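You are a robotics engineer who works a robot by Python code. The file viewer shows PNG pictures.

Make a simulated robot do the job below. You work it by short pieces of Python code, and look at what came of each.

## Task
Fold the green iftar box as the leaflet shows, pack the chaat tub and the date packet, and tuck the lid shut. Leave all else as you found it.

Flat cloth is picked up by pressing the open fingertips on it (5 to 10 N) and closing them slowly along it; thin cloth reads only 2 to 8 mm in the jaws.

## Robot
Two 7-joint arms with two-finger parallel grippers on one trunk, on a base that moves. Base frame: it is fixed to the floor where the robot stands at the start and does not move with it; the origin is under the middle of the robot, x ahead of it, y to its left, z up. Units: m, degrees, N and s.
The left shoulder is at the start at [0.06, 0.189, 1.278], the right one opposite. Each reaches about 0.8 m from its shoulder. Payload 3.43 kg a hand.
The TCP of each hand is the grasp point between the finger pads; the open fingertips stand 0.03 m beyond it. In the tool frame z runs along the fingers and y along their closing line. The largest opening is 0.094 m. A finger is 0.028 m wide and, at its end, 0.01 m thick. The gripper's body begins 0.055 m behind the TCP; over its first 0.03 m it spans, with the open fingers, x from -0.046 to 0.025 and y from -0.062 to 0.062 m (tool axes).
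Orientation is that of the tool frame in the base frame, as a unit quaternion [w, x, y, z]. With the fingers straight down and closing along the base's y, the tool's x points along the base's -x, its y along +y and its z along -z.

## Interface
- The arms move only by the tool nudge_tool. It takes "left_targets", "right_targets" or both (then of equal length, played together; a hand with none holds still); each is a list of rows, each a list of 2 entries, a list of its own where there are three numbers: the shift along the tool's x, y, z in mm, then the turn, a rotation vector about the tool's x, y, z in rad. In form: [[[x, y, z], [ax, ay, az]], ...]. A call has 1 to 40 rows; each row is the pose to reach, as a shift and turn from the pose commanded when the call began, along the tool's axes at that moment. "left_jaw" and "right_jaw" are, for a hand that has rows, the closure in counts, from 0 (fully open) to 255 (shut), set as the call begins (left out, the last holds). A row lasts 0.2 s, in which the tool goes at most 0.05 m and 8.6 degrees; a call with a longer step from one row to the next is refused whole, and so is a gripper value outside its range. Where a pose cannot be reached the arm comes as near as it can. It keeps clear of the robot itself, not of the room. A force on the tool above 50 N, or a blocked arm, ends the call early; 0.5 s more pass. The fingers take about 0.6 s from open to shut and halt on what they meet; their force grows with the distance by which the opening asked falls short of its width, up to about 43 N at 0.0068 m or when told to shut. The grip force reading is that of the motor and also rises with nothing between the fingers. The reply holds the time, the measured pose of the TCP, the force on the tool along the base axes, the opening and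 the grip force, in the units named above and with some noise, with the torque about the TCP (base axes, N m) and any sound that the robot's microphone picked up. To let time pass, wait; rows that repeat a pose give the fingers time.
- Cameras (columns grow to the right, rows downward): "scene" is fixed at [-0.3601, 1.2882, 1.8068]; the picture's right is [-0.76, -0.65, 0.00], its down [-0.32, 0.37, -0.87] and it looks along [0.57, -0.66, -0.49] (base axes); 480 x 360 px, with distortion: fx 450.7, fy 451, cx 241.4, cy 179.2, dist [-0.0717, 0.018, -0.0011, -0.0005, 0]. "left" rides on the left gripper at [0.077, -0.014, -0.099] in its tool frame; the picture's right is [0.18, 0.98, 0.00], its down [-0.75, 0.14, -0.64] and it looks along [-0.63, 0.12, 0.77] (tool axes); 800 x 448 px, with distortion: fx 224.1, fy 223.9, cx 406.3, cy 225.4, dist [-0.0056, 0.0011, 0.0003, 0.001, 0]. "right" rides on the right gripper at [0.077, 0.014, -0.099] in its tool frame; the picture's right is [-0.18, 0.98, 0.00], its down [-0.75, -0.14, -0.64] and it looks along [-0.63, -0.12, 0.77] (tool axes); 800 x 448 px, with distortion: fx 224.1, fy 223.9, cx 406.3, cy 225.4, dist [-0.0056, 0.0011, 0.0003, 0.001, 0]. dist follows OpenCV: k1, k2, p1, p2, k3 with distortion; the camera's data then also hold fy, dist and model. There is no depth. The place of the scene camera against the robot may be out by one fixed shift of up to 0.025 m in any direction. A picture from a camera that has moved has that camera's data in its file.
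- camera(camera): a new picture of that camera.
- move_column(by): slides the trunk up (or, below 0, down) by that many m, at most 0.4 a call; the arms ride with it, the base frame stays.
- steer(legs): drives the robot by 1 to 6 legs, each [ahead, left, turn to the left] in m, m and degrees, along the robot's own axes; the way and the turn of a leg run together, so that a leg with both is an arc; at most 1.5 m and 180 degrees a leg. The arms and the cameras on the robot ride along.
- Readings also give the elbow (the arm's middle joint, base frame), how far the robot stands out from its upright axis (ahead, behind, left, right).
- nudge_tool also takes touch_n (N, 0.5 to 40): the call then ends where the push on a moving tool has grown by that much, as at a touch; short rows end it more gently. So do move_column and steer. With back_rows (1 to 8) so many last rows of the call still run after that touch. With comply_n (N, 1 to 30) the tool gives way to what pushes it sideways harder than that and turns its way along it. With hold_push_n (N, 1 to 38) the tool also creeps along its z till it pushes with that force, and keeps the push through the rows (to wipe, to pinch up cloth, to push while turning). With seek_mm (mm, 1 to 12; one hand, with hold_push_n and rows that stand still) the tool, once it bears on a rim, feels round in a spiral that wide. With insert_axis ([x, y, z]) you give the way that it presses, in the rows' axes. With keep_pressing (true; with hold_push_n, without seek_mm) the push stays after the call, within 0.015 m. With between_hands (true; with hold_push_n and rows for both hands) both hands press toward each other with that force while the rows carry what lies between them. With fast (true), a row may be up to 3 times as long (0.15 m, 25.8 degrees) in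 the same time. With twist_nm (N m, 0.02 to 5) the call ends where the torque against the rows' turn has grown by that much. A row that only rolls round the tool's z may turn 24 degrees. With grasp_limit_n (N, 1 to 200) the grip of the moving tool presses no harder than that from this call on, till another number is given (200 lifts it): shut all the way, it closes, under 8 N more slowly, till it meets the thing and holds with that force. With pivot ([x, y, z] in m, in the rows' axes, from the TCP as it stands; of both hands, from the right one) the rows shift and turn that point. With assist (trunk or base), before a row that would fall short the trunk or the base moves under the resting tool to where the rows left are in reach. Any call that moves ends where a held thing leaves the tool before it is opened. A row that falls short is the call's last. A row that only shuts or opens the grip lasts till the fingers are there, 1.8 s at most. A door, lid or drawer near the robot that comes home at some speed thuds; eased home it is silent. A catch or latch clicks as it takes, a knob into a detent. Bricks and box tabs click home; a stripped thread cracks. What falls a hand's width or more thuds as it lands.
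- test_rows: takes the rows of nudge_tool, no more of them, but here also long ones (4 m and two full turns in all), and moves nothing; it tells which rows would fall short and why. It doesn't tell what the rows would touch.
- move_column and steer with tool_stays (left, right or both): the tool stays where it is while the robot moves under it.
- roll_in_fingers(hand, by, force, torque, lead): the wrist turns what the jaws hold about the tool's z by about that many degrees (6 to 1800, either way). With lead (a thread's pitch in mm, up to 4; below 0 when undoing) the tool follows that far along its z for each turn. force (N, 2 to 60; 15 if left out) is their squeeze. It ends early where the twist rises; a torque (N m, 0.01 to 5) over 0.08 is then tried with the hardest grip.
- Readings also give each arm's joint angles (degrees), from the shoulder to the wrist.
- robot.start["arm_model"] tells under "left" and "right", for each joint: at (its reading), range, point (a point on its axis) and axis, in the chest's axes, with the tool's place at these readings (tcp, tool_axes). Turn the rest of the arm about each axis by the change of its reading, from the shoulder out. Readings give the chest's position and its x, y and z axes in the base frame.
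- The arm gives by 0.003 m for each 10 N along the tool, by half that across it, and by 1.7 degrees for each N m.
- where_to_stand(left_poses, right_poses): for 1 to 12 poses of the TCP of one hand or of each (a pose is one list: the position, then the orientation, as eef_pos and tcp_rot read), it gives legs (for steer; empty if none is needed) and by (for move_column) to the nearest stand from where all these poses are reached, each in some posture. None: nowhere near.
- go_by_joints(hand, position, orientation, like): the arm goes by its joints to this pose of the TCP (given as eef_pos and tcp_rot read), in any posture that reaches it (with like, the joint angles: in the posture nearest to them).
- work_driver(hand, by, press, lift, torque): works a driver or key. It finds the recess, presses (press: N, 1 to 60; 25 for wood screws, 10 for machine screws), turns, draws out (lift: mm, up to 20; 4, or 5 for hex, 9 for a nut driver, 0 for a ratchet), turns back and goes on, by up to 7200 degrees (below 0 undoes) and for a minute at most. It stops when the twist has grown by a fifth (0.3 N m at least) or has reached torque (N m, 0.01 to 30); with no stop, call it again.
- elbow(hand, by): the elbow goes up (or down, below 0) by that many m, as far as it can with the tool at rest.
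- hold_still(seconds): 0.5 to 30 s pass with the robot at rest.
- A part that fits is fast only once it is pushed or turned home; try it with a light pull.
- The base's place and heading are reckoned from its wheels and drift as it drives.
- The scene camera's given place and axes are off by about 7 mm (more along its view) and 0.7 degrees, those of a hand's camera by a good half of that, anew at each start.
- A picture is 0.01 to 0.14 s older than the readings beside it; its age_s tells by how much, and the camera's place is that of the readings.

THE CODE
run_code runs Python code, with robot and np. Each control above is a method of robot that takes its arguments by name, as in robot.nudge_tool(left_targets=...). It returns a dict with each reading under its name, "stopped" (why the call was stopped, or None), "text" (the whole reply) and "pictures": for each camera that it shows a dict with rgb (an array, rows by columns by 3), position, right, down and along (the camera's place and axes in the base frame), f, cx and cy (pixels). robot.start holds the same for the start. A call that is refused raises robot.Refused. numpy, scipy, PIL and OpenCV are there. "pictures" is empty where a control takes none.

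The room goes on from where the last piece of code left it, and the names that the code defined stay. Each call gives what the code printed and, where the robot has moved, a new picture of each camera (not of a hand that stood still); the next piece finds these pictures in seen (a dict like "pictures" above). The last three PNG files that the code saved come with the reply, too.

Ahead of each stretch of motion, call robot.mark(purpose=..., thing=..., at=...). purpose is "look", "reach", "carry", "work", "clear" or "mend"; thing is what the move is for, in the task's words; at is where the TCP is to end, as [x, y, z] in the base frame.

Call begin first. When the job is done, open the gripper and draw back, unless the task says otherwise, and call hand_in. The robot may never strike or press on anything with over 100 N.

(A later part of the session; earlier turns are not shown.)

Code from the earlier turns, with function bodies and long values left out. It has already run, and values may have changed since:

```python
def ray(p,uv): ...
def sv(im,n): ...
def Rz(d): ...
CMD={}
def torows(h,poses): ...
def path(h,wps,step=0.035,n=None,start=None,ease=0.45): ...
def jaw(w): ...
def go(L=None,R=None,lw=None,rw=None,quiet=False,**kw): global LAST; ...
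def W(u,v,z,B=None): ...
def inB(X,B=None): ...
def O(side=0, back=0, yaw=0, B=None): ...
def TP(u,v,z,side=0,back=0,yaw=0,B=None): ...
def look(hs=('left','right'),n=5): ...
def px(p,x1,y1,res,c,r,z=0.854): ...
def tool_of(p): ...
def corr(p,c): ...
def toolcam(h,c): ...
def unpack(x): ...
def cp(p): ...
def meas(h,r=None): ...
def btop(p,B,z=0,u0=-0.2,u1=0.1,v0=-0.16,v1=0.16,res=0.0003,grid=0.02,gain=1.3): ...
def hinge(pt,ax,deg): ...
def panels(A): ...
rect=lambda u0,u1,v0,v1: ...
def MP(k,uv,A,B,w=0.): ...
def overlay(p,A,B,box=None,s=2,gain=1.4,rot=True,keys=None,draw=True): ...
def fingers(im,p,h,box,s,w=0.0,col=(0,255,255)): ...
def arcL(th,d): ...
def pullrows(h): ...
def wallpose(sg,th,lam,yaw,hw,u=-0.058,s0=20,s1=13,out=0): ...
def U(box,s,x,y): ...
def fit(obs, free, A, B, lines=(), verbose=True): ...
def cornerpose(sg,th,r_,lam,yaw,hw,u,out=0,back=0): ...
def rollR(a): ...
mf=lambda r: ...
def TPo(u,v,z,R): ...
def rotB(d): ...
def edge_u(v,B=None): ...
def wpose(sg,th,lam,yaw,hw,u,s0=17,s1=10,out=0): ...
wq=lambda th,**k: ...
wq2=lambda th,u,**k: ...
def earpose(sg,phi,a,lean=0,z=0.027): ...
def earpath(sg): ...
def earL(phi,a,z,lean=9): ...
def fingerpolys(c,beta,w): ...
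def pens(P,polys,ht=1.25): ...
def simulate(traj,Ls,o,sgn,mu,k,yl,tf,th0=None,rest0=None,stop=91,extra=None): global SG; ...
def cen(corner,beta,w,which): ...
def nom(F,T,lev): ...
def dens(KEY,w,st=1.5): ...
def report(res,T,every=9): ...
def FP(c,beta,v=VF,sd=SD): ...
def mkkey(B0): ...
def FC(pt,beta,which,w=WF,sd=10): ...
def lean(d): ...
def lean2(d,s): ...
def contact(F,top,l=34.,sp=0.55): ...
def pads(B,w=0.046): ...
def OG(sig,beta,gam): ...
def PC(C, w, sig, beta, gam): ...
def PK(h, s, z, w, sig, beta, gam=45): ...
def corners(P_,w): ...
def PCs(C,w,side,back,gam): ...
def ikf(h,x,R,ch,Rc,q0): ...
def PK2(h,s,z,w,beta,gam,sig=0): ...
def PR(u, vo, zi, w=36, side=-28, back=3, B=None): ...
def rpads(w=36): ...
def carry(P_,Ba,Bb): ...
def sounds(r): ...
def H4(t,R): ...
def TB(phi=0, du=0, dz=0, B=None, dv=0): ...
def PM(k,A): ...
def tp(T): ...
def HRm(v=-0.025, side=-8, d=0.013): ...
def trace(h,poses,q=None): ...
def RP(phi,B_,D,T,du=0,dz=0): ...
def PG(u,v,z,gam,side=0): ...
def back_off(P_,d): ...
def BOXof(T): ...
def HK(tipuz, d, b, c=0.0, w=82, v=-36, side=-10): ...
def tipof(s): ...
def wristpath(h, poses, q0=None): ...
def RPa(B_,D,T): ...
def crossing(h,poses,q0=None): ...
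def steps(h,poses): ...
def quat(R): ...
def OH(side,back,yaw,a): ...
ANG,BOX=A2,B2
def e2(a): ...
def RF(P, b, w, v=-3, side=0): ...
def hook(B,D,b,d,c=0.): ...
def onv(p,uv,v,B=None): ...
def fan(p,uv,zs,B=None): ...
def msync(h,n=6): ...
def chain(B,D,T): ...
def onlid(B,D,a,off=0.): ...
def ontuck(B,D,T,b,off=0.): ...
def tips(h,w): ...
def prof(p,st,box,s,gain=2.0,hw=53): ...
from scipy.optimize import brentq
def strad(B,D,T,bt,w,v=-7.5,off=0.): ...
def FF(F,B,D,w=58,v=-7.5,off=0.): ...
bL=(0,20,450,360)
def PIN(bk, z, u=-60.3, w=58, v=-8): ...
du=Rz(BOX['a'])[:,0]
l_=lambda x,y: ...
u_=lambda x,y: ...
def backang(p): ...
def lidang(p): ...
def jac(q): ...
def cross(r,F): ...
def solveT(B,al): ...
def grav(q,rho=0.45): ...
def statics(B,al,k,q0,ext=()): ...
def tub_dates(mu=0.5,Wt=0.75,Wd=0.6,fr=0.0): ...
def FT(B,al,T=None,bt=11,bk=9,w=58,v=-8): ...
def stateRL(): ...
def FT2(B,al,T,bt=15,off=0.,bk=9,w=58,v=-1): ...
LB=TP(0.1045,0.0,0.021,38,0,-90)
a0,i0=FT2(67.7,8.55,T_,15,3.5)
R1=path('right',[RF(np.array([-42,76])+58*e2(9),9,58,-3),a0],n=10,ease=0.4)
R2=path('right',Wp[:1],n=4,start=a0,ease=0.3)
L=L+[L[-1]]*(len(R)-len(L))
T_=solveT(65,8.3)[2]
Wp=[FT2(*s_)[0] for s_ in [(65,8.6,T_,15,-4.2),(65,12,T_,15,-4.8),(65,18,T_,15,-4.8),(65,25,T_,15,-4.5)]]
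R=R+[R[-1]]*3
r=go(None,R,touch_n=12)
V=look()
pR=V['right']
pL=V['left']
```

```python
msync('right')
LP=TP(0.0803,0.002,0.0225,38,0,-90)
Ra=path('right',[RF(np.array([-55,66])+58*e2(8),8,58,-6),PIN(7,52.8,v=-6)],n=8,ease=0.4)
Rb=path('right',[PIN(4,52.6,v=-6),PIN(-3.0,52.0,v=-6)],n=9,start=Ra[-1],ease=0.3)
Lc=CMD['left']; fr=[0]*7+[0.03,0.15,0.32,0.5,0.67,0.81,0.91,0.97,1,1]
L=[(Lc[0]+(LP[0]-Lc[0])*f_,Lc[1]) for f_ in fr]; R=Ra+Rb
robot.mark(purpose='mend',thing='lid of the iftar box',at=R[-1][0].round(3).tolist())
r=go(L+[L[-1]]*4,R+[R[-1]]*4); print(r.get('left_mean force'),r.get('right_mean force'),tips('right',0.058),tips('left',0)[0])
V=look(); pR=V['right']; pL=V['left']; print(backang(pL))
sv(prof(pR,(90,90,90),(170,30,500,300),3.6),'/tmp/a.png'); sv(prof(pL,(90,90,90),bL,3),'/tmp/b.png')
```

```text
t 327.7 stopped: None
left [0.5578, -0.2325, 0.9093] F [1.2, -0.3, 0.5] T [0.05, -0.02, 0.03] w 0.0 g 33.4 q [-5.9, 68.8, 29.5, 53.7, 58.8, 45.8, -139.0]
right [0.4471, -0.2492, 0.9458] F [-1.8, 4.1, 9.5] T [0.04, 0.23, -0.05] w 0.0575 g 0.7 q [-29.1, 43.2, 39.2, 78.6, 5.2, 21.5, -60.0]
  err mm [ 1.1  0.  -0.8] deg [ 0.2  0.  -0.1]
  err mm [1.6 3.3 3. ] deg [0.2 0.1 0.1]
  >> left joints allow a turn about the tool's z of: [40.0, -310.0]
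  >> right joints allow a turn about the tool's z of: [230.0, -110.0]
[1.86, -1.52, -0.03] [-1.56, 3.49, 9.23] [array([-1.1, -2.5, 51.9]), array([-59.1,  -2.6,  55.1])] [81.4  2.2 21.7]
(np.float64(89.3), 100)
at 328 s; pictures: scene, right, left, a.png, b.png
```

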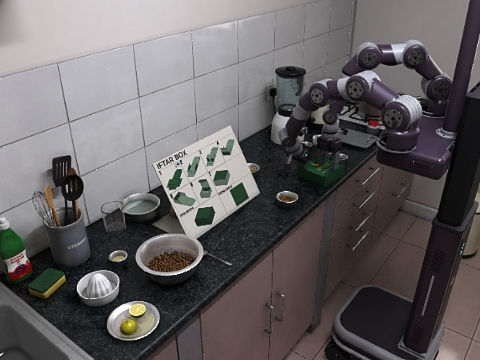

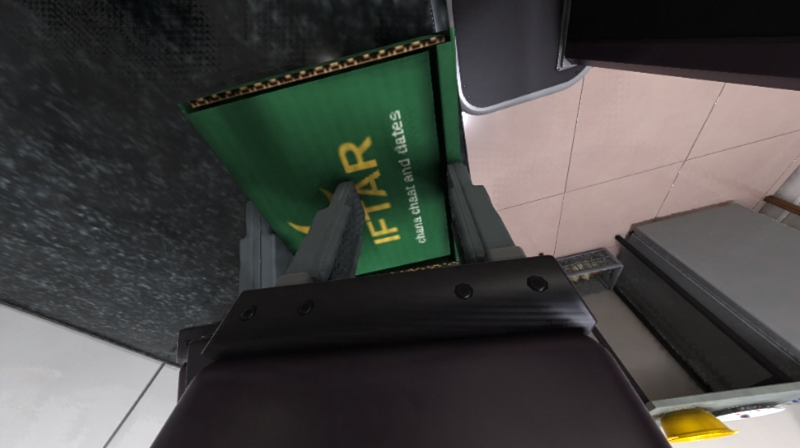

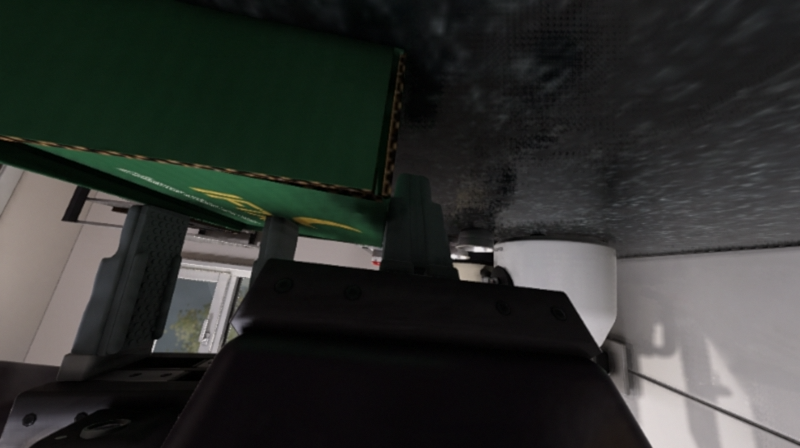

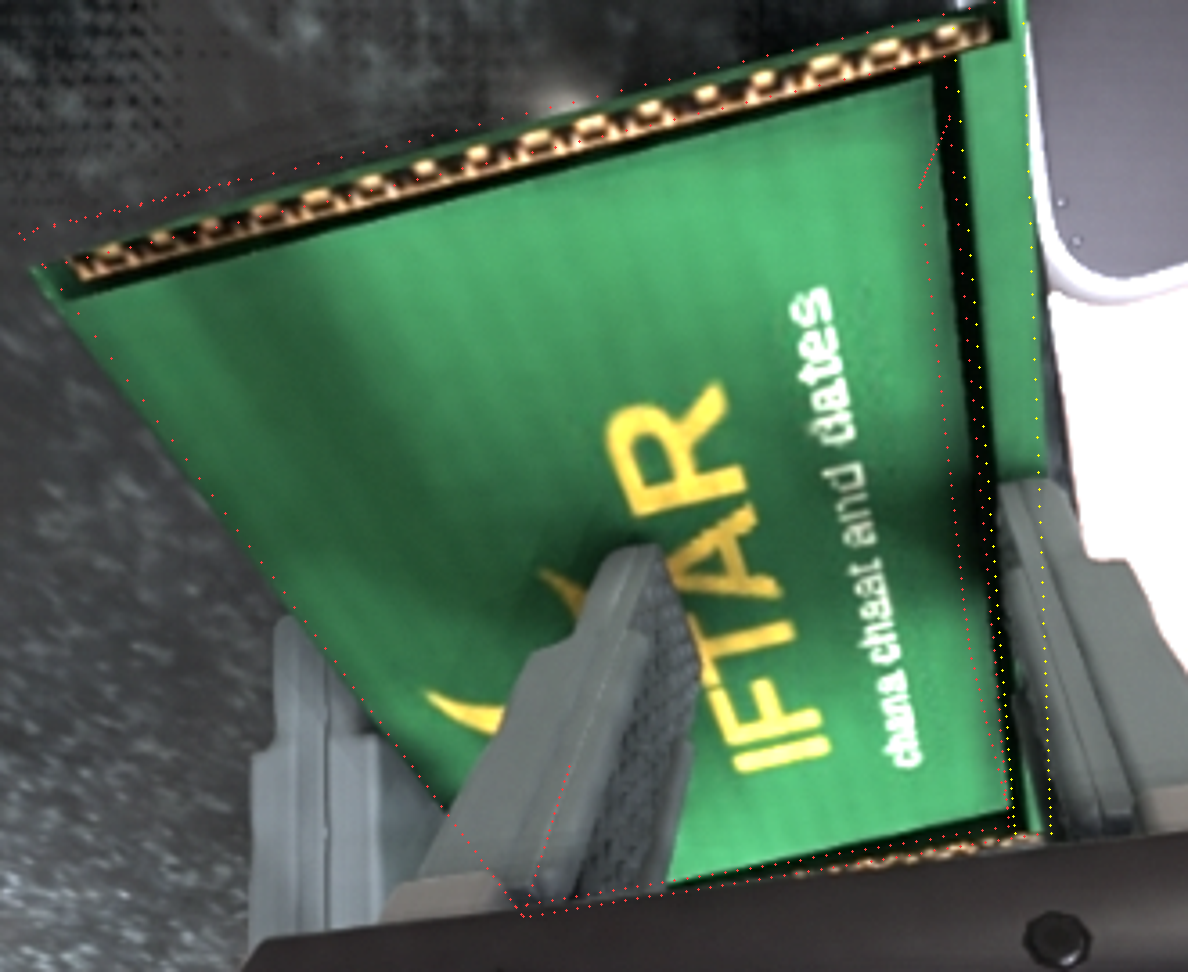

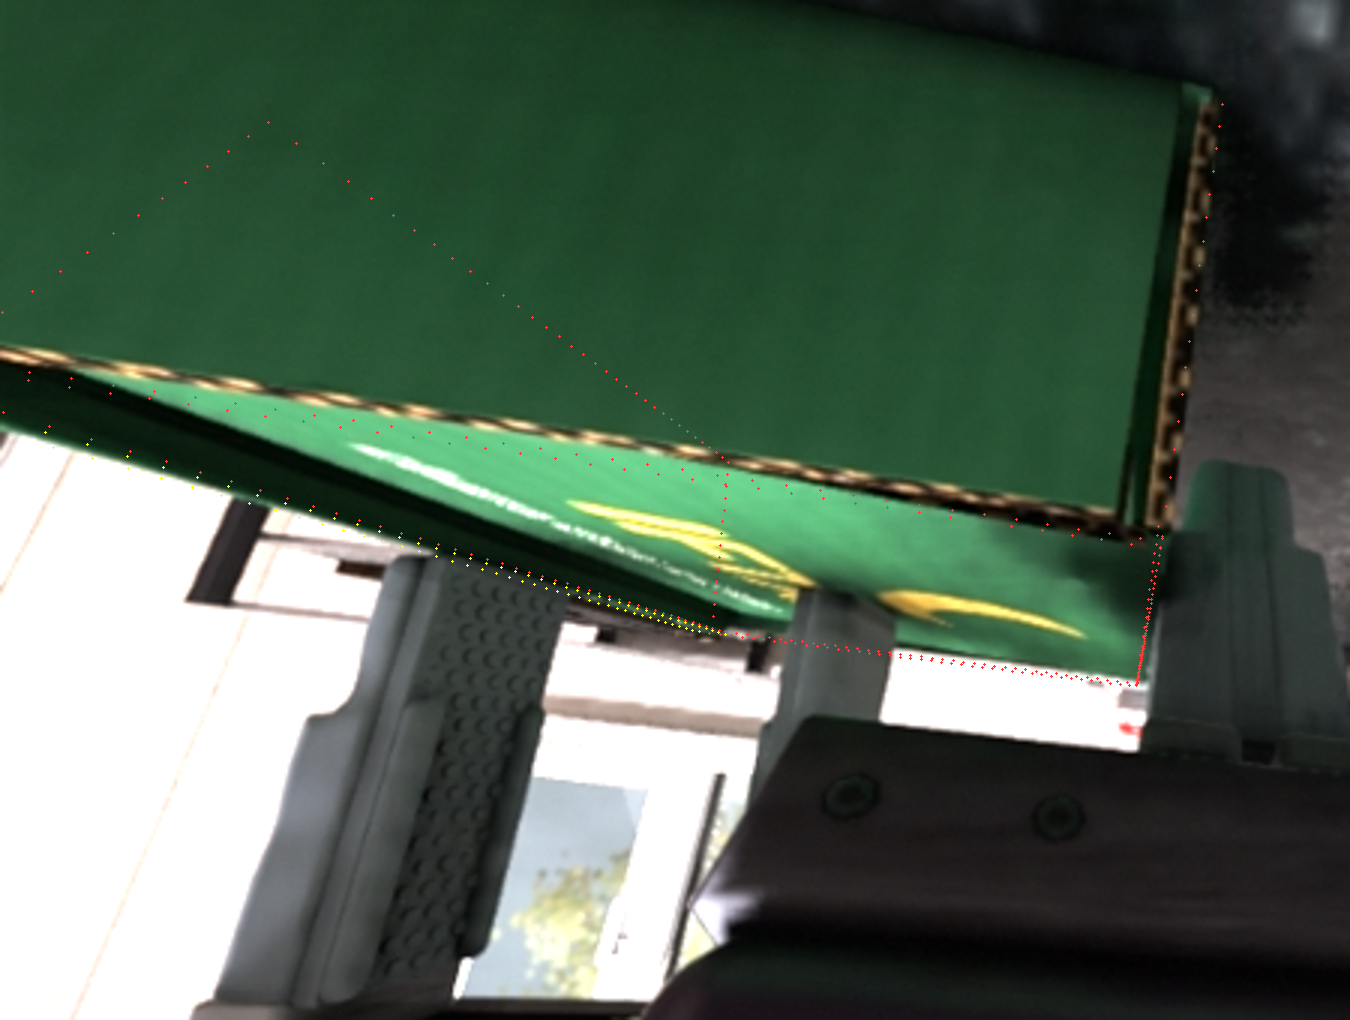

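```python
R=path('right',[PIN(0,52.8,v=-6),PIN(8,53.6,v=-6)],n=5,ease=0.3)
r=go(None,R+[R[-1]]*5,quiet=True); print(r['clock'],r.get('left_mean force'),r.get('right_mean force'))
for t_ in (3,5,8,12,16,16):
    h=robot.hold_still(seconds=t_); pL=look(('left',))['left']
    print(h['clock'],h.get('left_mean force'),h.get('right_mean force'),backang(pL))
```

```text
329.8 [1.48, 0.11, 0.35] [-0.66, -0.01, 4.69]
332.8 [1.79, 0.07, 0.54] [-0.66, 0.08, 4.47] (np.float64(89.0), 104)
337.8 [1.59, 0.19, 0.56] [-0.65, 0.17, 4.5] (np.float64(89.0), 104)
345.8 [1.44, 0.06, 0.51] [-0.79, 0.11, 4.5] (np.float64(89.0), 105)
357.8 [1.27, 0.11, 0.27] [-0.83, 0.05, 4.6] (np.float64(89.3), 102)
373.8 [1.22, 0.0, 0.23] [-0.85, 0.11, 4.59] (np.float64(89.3), 104)
389.8 [1.17, 0.04, 0.16] [-0.94, 0.06, 4.65] (np.float64(89.3), 105)
at 390 s; pictures: scene, right
```

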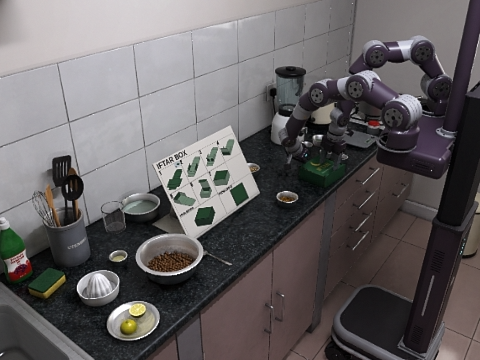

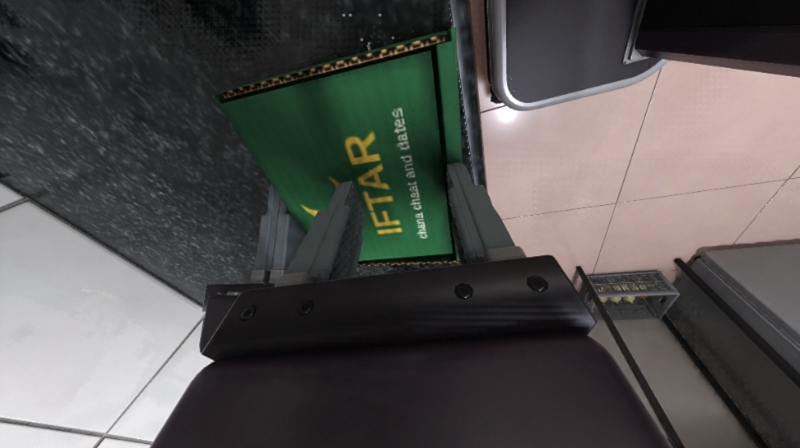

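```python
Lc=CMD['left']; L=[(Lc[0]+du*0.026*x,Lc[1]) for x in np.linspace(0,1,37)[1:]]
robot.mark(purpose='clear',thing='green iftar box',at=L[-1][0].round(3).tolist())
r=go(L+[L[-1]]*2,None,quiet=True); pL=look(('left',))['left']; print(r['clock'],backang(pL),lidang(pL))
ims=[overlay(pL,ANG,BOX,(0,20,450,300),2.2,2.0,draw=False)]
for t_ in (4,6,10,15):
    h=robot.hold_still(seconds=t_); V=look(); pL=V['left']
    print(h['clock'],h.get('left_mean force'),backang(pL),lidang(pL))
ims.append(overlay(pL,ANG,BOX,(0,20,450,300),2.2,2.0,draw=False))
sv(np.vstack(ims),'/tmp/b.png'); sv(prof(V['right'],(90,90,90),(170,30,500,300),3.6),'/tmp/a.png')
```

```text
397.5 (np.float64(72.4), 114) (np.float64(0.92), np.float64(55.4))
401.5 [-0.03, -0.07, 0.01] (np.float64(71.5), 116) (np.float64(2.03), np.float64(57.3))
407.5 [-0.02, 0.02, -0.07] (np.float64(70.0), 115) (np.float64(3.54), np.float64(60.1))
417.5 [0.01, -0.07, 0.03] (np.float64(68.2), 115) (np.float64(6.22), np.float64(65.1))
432.5 [0.03, 0.06, -0.04] (np.float64(65.7), 118) (np.float64(10.04), np.float64(73.2))
at 433 s; pictures: scene, left, b.png, a.png
```

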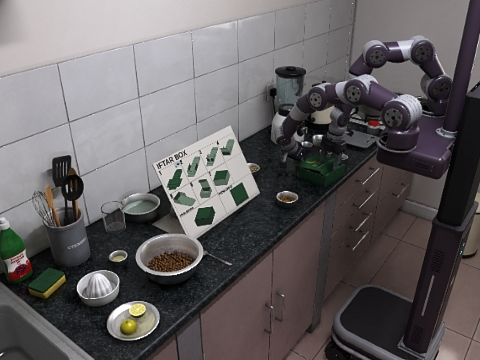

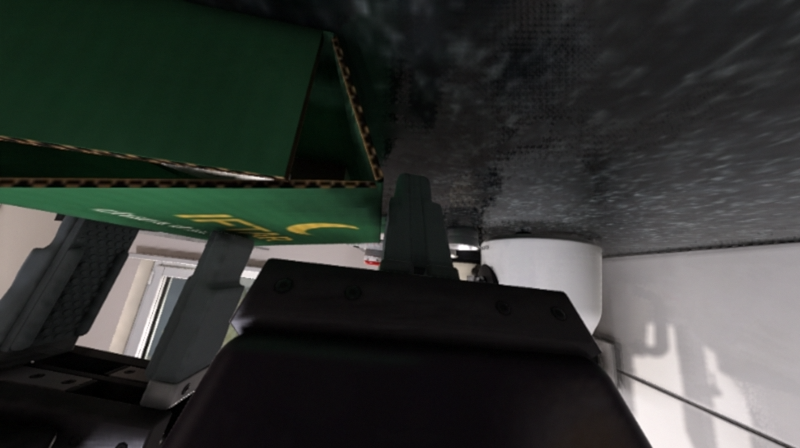

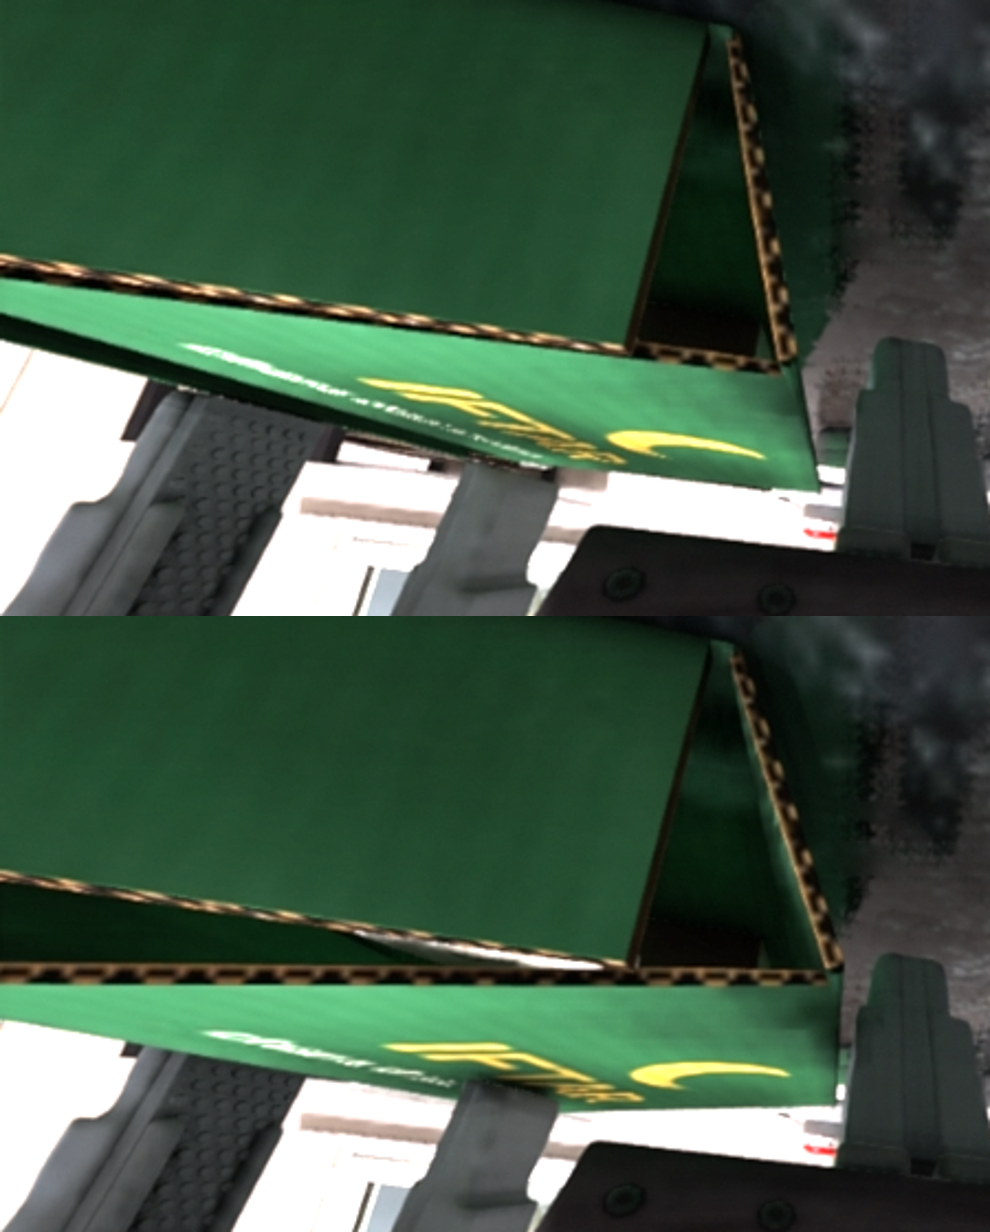

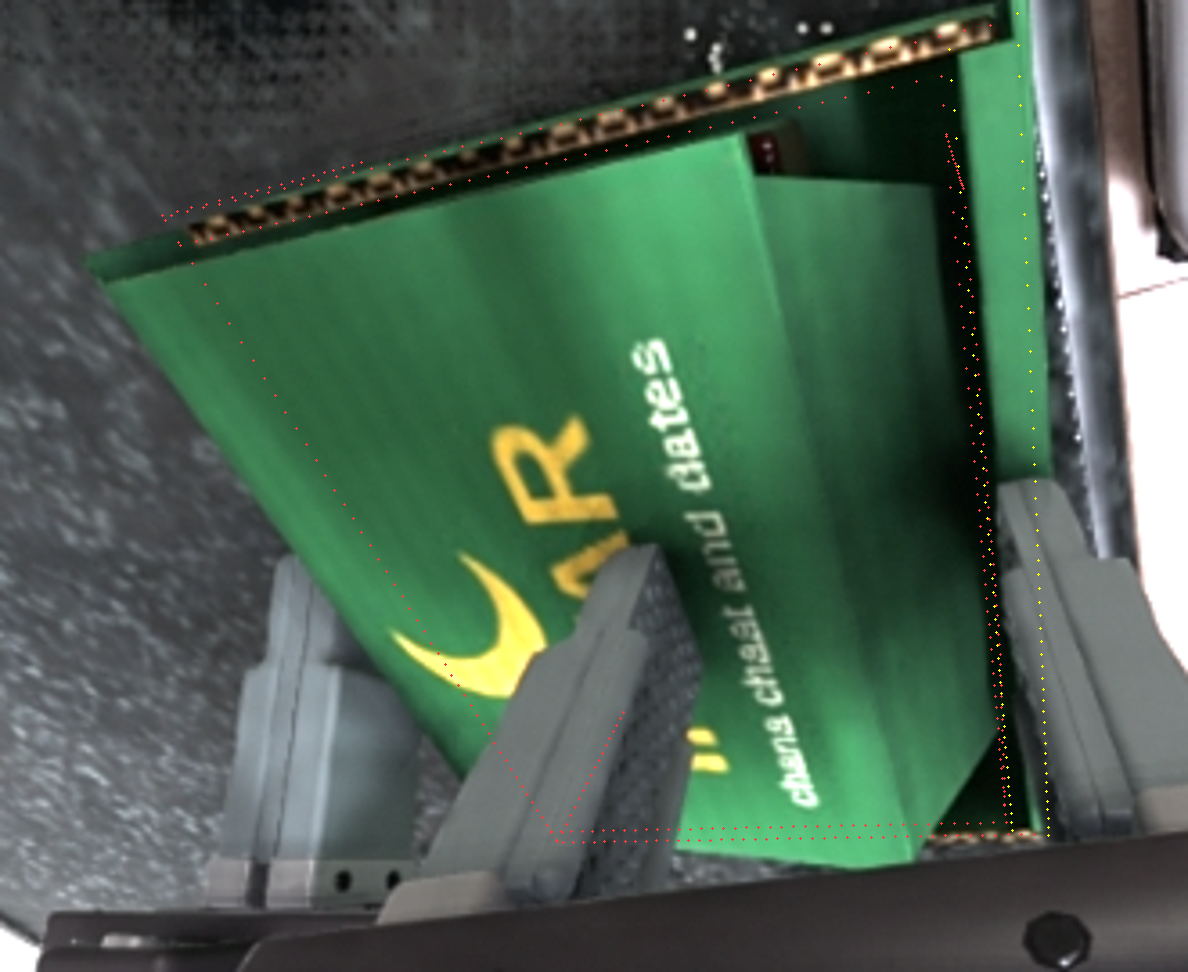

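```python
Lc=CMD['left']; L=[(Lc[0]+du*0.010*x,Lc[1]) for x in np.linspace(0,1,7)[1:]]
R=path('right',[RF(np.array([-61,66])+58*e2(12),12,58,-6),RF(np.array([-62,74])+58*e2(14),14,58,-6)],n=6,ease=0.3)
r=go(L+[L[-1]],R+[R[-1]],quiet=True); pL=look(('left',))['left']; print(r['clock'],backang(pL),lidang(pL),tips('right',0.058))
for t_ in (4,6,10):
    h=robot.hold_still(seconds=t_); V=look(); pL=V['left']
    print(h['clock'],h.get('left_mean force'),h.get('right_mean force'),backang(pL),lidang(pL))
sv(overlay(pL,ANG,BOX,(0,20,450,340),2.6,2.0,draw=False),'/tmp/b.png')
```

```text
434.3 (np.float64(65.8), 118) (np.float64(10.8), np.float64(75.6)) [array([-4.1, -4. , 89.8]), array([-60.4,  -3.8,  75.9])]
438.3 [0.08, -0.07, -0.15] [-0.05, 0.09, -0.03] (np.float64(65.8), 115) (np.float64(10.73), np.float64(75.5))
444.3 [0.01, 0.1, 0.06] [-0.02, -0.09, -0.01] (np.float64(65.8), 116) (np.float64(10.75), np.float64(75.6))
454.3 [0.0, 0.08, -0.01] [-0.07, 0.02, -0.01] (np.float64(65.9), 116) (np.float64(10.7), np.float64(75.4))
at 454 s; pictures: scene, right, left, b.png
```

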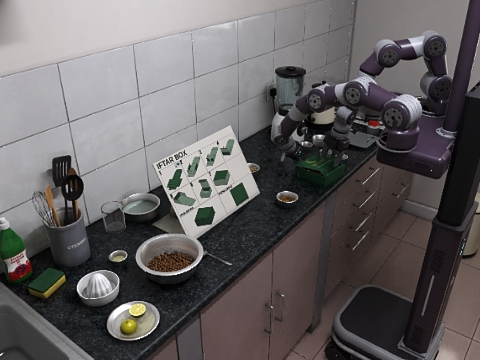

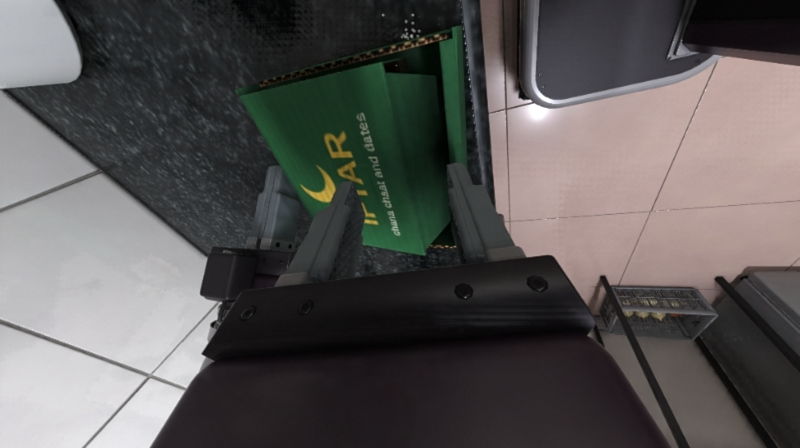

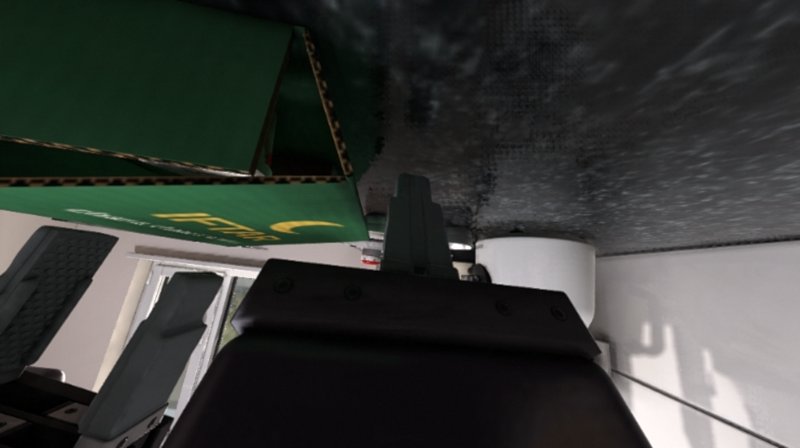

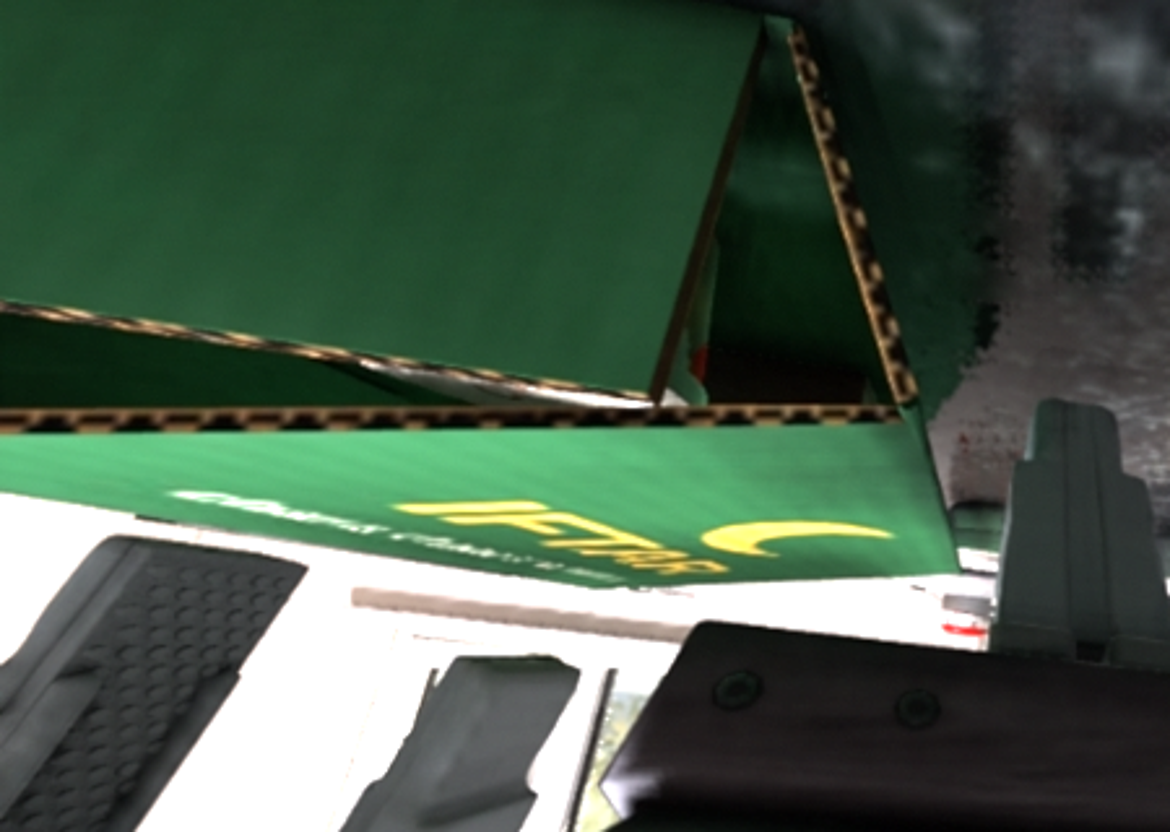

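```python
msync('right'); msync('left')
u_=lambda x,y:U((170,30,500,300),3.6,x,y)
pR=look(('right',))['right']
sv(prof(pR,(65.8,103.9,solveT(65.8,10.3)[2]),(170,10,520,300),3.4),'/tmp/a.png')
print(tips('right',0.058),tips('left',0)[0],BOX)
```

```text
[array([-4.2, -4.1, 89.5]), array([-60.5,  -4. ,  75.6])] [116.9   1.4  22.9] {'c': array([ 0.47583885, -0.24790465]), 'a': np.float64(-4.3435094384779465), 'z': np.float64(0.8647837186526747)}
at 454 s; pictures: a.png
```

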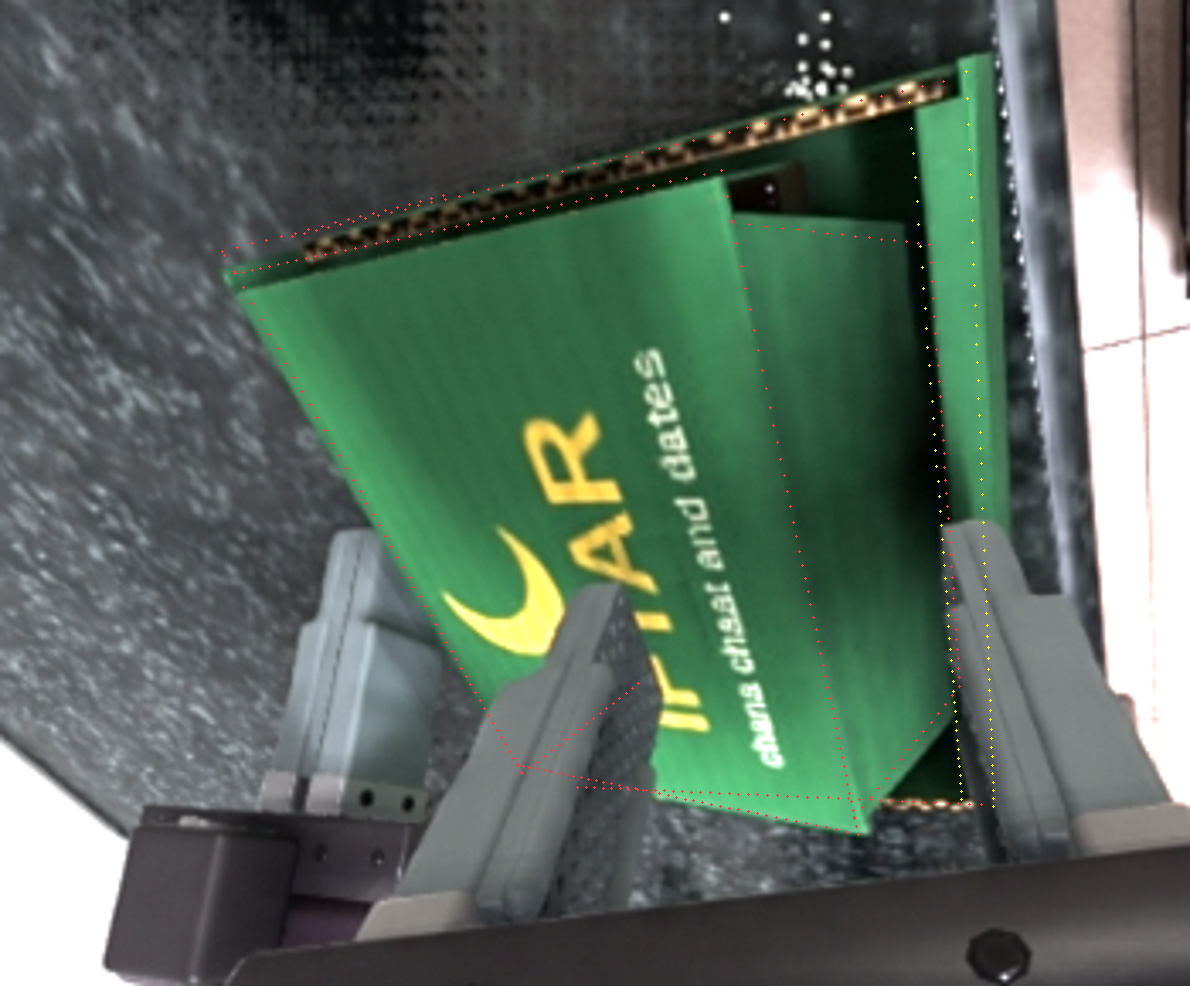

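```python
SB=TP(0.075,0.150,0.080,18,0,-90)
L=path('left',[TP(0.118,0.06,0.04,32,0,-90),TP(0.112,0.115,0.06,24,0,-90),SB],n=9,ease=0.4)
R=path('right',[PIN(15,62,-61.5,88,-4),PIN(15,53.6,-61.5,88,-4)],n=9,ease=0.5)
robot.mark(purpose='mend',thing='lid of the iftar box',at=R[-1][0].round(3).tolist())
r=go(L+[L[-1]]*3,R+[R[-1]]*3,rw=0.088); print(r.get('right_mean force'),tips('right',0.088))
ims=[]
for t_ in (15,15):
    h=robot.hold_still(seconds=t_); V=look(); print(h['clock'],h.get('right_mean force'))
    ims.append(np.hstack([overlay(V['left'],ANG,BOX,(200,140,450,290),3,2.0,draw=False),overlay(V['right'],ANG,BOX,(210,30,540,300),450/270,2.0,draw=False)]))
sv(np.vstack(ims),'/tmp/a.png')
```

```text
t 456.7 stopped: None
left [0.5604, -0.0915, 0.972] F [0.1, -0.4, -0.4] T [-0.01, -0.02, -0.03] w 0.0 g 33.5 q [4.0, 52.5, 29.2, 67.2, 29.7, 38.2, -124.5]
right [0.4494, -0.249, 0.9591] F [0.7, 0.1, 9.5] T [0.01, 0.31, 0.04] w 0.0881 g 0.0 q [-35.1, 22.2, 71.2, 66.1, -46.6, 13.2, -4.7]
  err mm [-0.3  1.1  0.3] deg [-0.3  0.1  0.1]
  err mm [-1.   1.4  1.4] deg [0.  0.4 0.4]
  >> left joints allow a turn about the tool's z of: [50.0, -300.0]
  >> right joints allow a turn about the tool's z of: [190.0, -250.0]
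[0.75, -1.45, 10.46] [array([22.3, -2.3, 78.7]), array([-62.9,  -2.9,  56.5])]
471.7 [0.69, -1.14, 9.9]
486.7 [0.31, -0.78, 9.76]
at 487 s; pictures: scene, right, left, a.png
```

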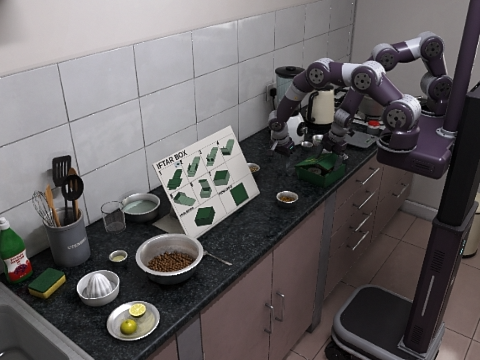

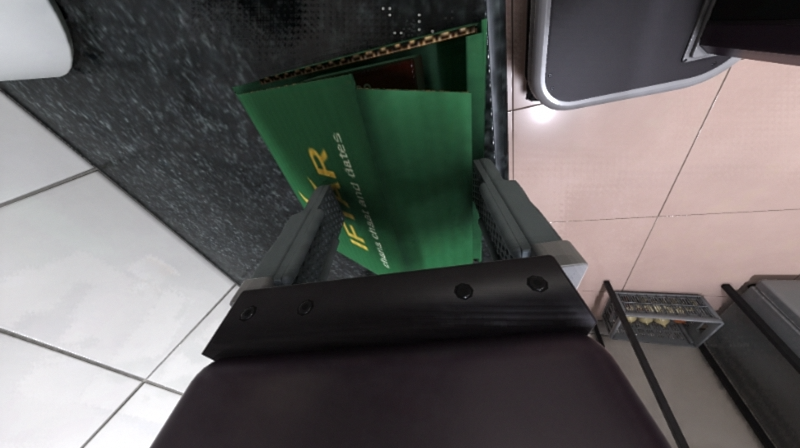

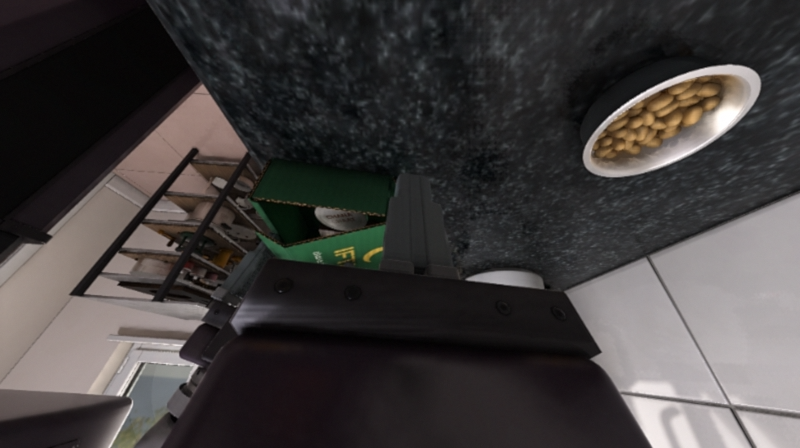

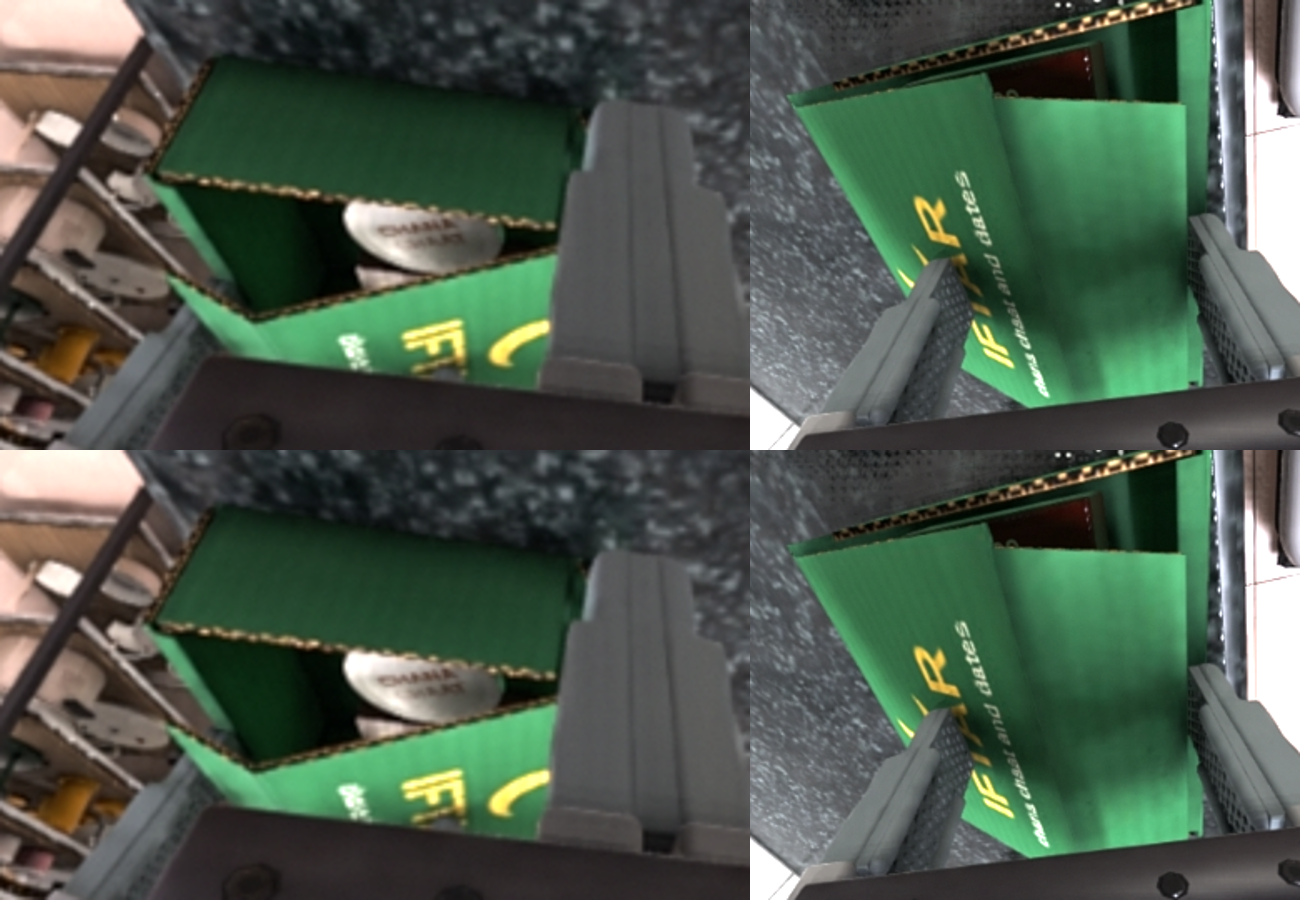

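```python
pL=V['left']; pR=V['right']
bL5=(200,140,450,290); l_=lambda x,y:U(bL5,3,x,y-450); s5=450/270; u_=lambda x,y:U((210,30,540,300),s5,x-750,y-450)
print('corner',onv(pL,[l_(257,769)],72.5),'lid',onv(pL,[l_(552,699)],72.5),'tip',onv(pL,[l_(168,725)],54))
print('tipline',fan(pR,[u_(1186,553),u_(1187,830)],[75,80,85]),'hinge',fan(pR,[u_(800,556),u_(905,740)],[48,51]),'corner',fan(pR,[u_(987,524)],[95,100]))
print(tips('right',0.088))
```

```text
corner [[-20.5  97.8]] lid [[61.7 60. ]] tip [[-59.6  78.6]]
tipline [[[-63.2, -54.6, 75.0], [-64.8, 52.1, 75.0]], [[-63.4, -55.6, 80.0], [-64.9, 46.4, 80.0]], [[-63.6, -56.5, 85.0], [-65.0, 40.7, 85.0]]] hinge [[[89.4, -68.2, 48.0], [88.9, 24.0, 48.0]], [[86.1, -68.4, 51.0], [85.6, 21.9, 51.0]]] corner [[[-20.6, -69.9, 95.0]], [[-23.1, -70.3, 100.0]]]
[array([22.1, -1.9, 78.6]), array([-63. ,  -2.6,  56.4])]
at 487 s; pictures: none, as the robot has not moved
```

```python
def hook(B,D,b,d,c=0.):
    if B+D<=90+b: return chain(B,D,0)[1]+(1.5+c)*e2(b)-d*e2(90+b)
    return onlid(B,D,d,c)
Ps=[onlid(67,81,42),onlid(62,75,38),onlid(53,65,33),hook(45,58,15,28),hook(38,52,15,22,10)]
Ps+=[Ps[-1]+35*e2(100),np.array([108,205])]
print([p.round() for p in Ps])
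R=path('right',[RF(p,15,88,-4) for p in Ps],0.02,ease=0.35); print(len(R),steps('right',R))
robot.mark(purpose='mend',thing='lid of the iftar box',at=R[-1][0].round(3).tolist())
r=go(None,R)
V=look(); pL=V['left']; pR=V['right']
sv(prof(pR,(38,52,51),(260,0,720,300),3),'/tmp/a.png'); sv(prof(pL,(38,52,51),(200,130,560,330),3.6),'/tmp/b.png')
```

```text
[array([20., 94.]), array([ 31., 107.]), array([ 58., 123.]), array([ 86., 132.]), array([126., 138.]), array([120., 173.]), array([108, 205])]
13 (np.float64(0.019), np.float64(0.0))
t 489.7 stopped: None
right [0.5334, -0.2549, 1.085] F [0.7, 0.6, -0.2] T [0.0, 0.02, -0.02] w 0.0884 g 0.0 q [-27.4, 24.1, 39.1, 80.8, -20.2, 24.4, -39.6]
  err mm [ 0.7  0.7 -0.9] deg [-0.  -0.1  0.4]
  >> right joints allow a turn about the tool's z of: [210.0, -130.0]
at 490 s; pictures: scene, right, a.png, b.png
```

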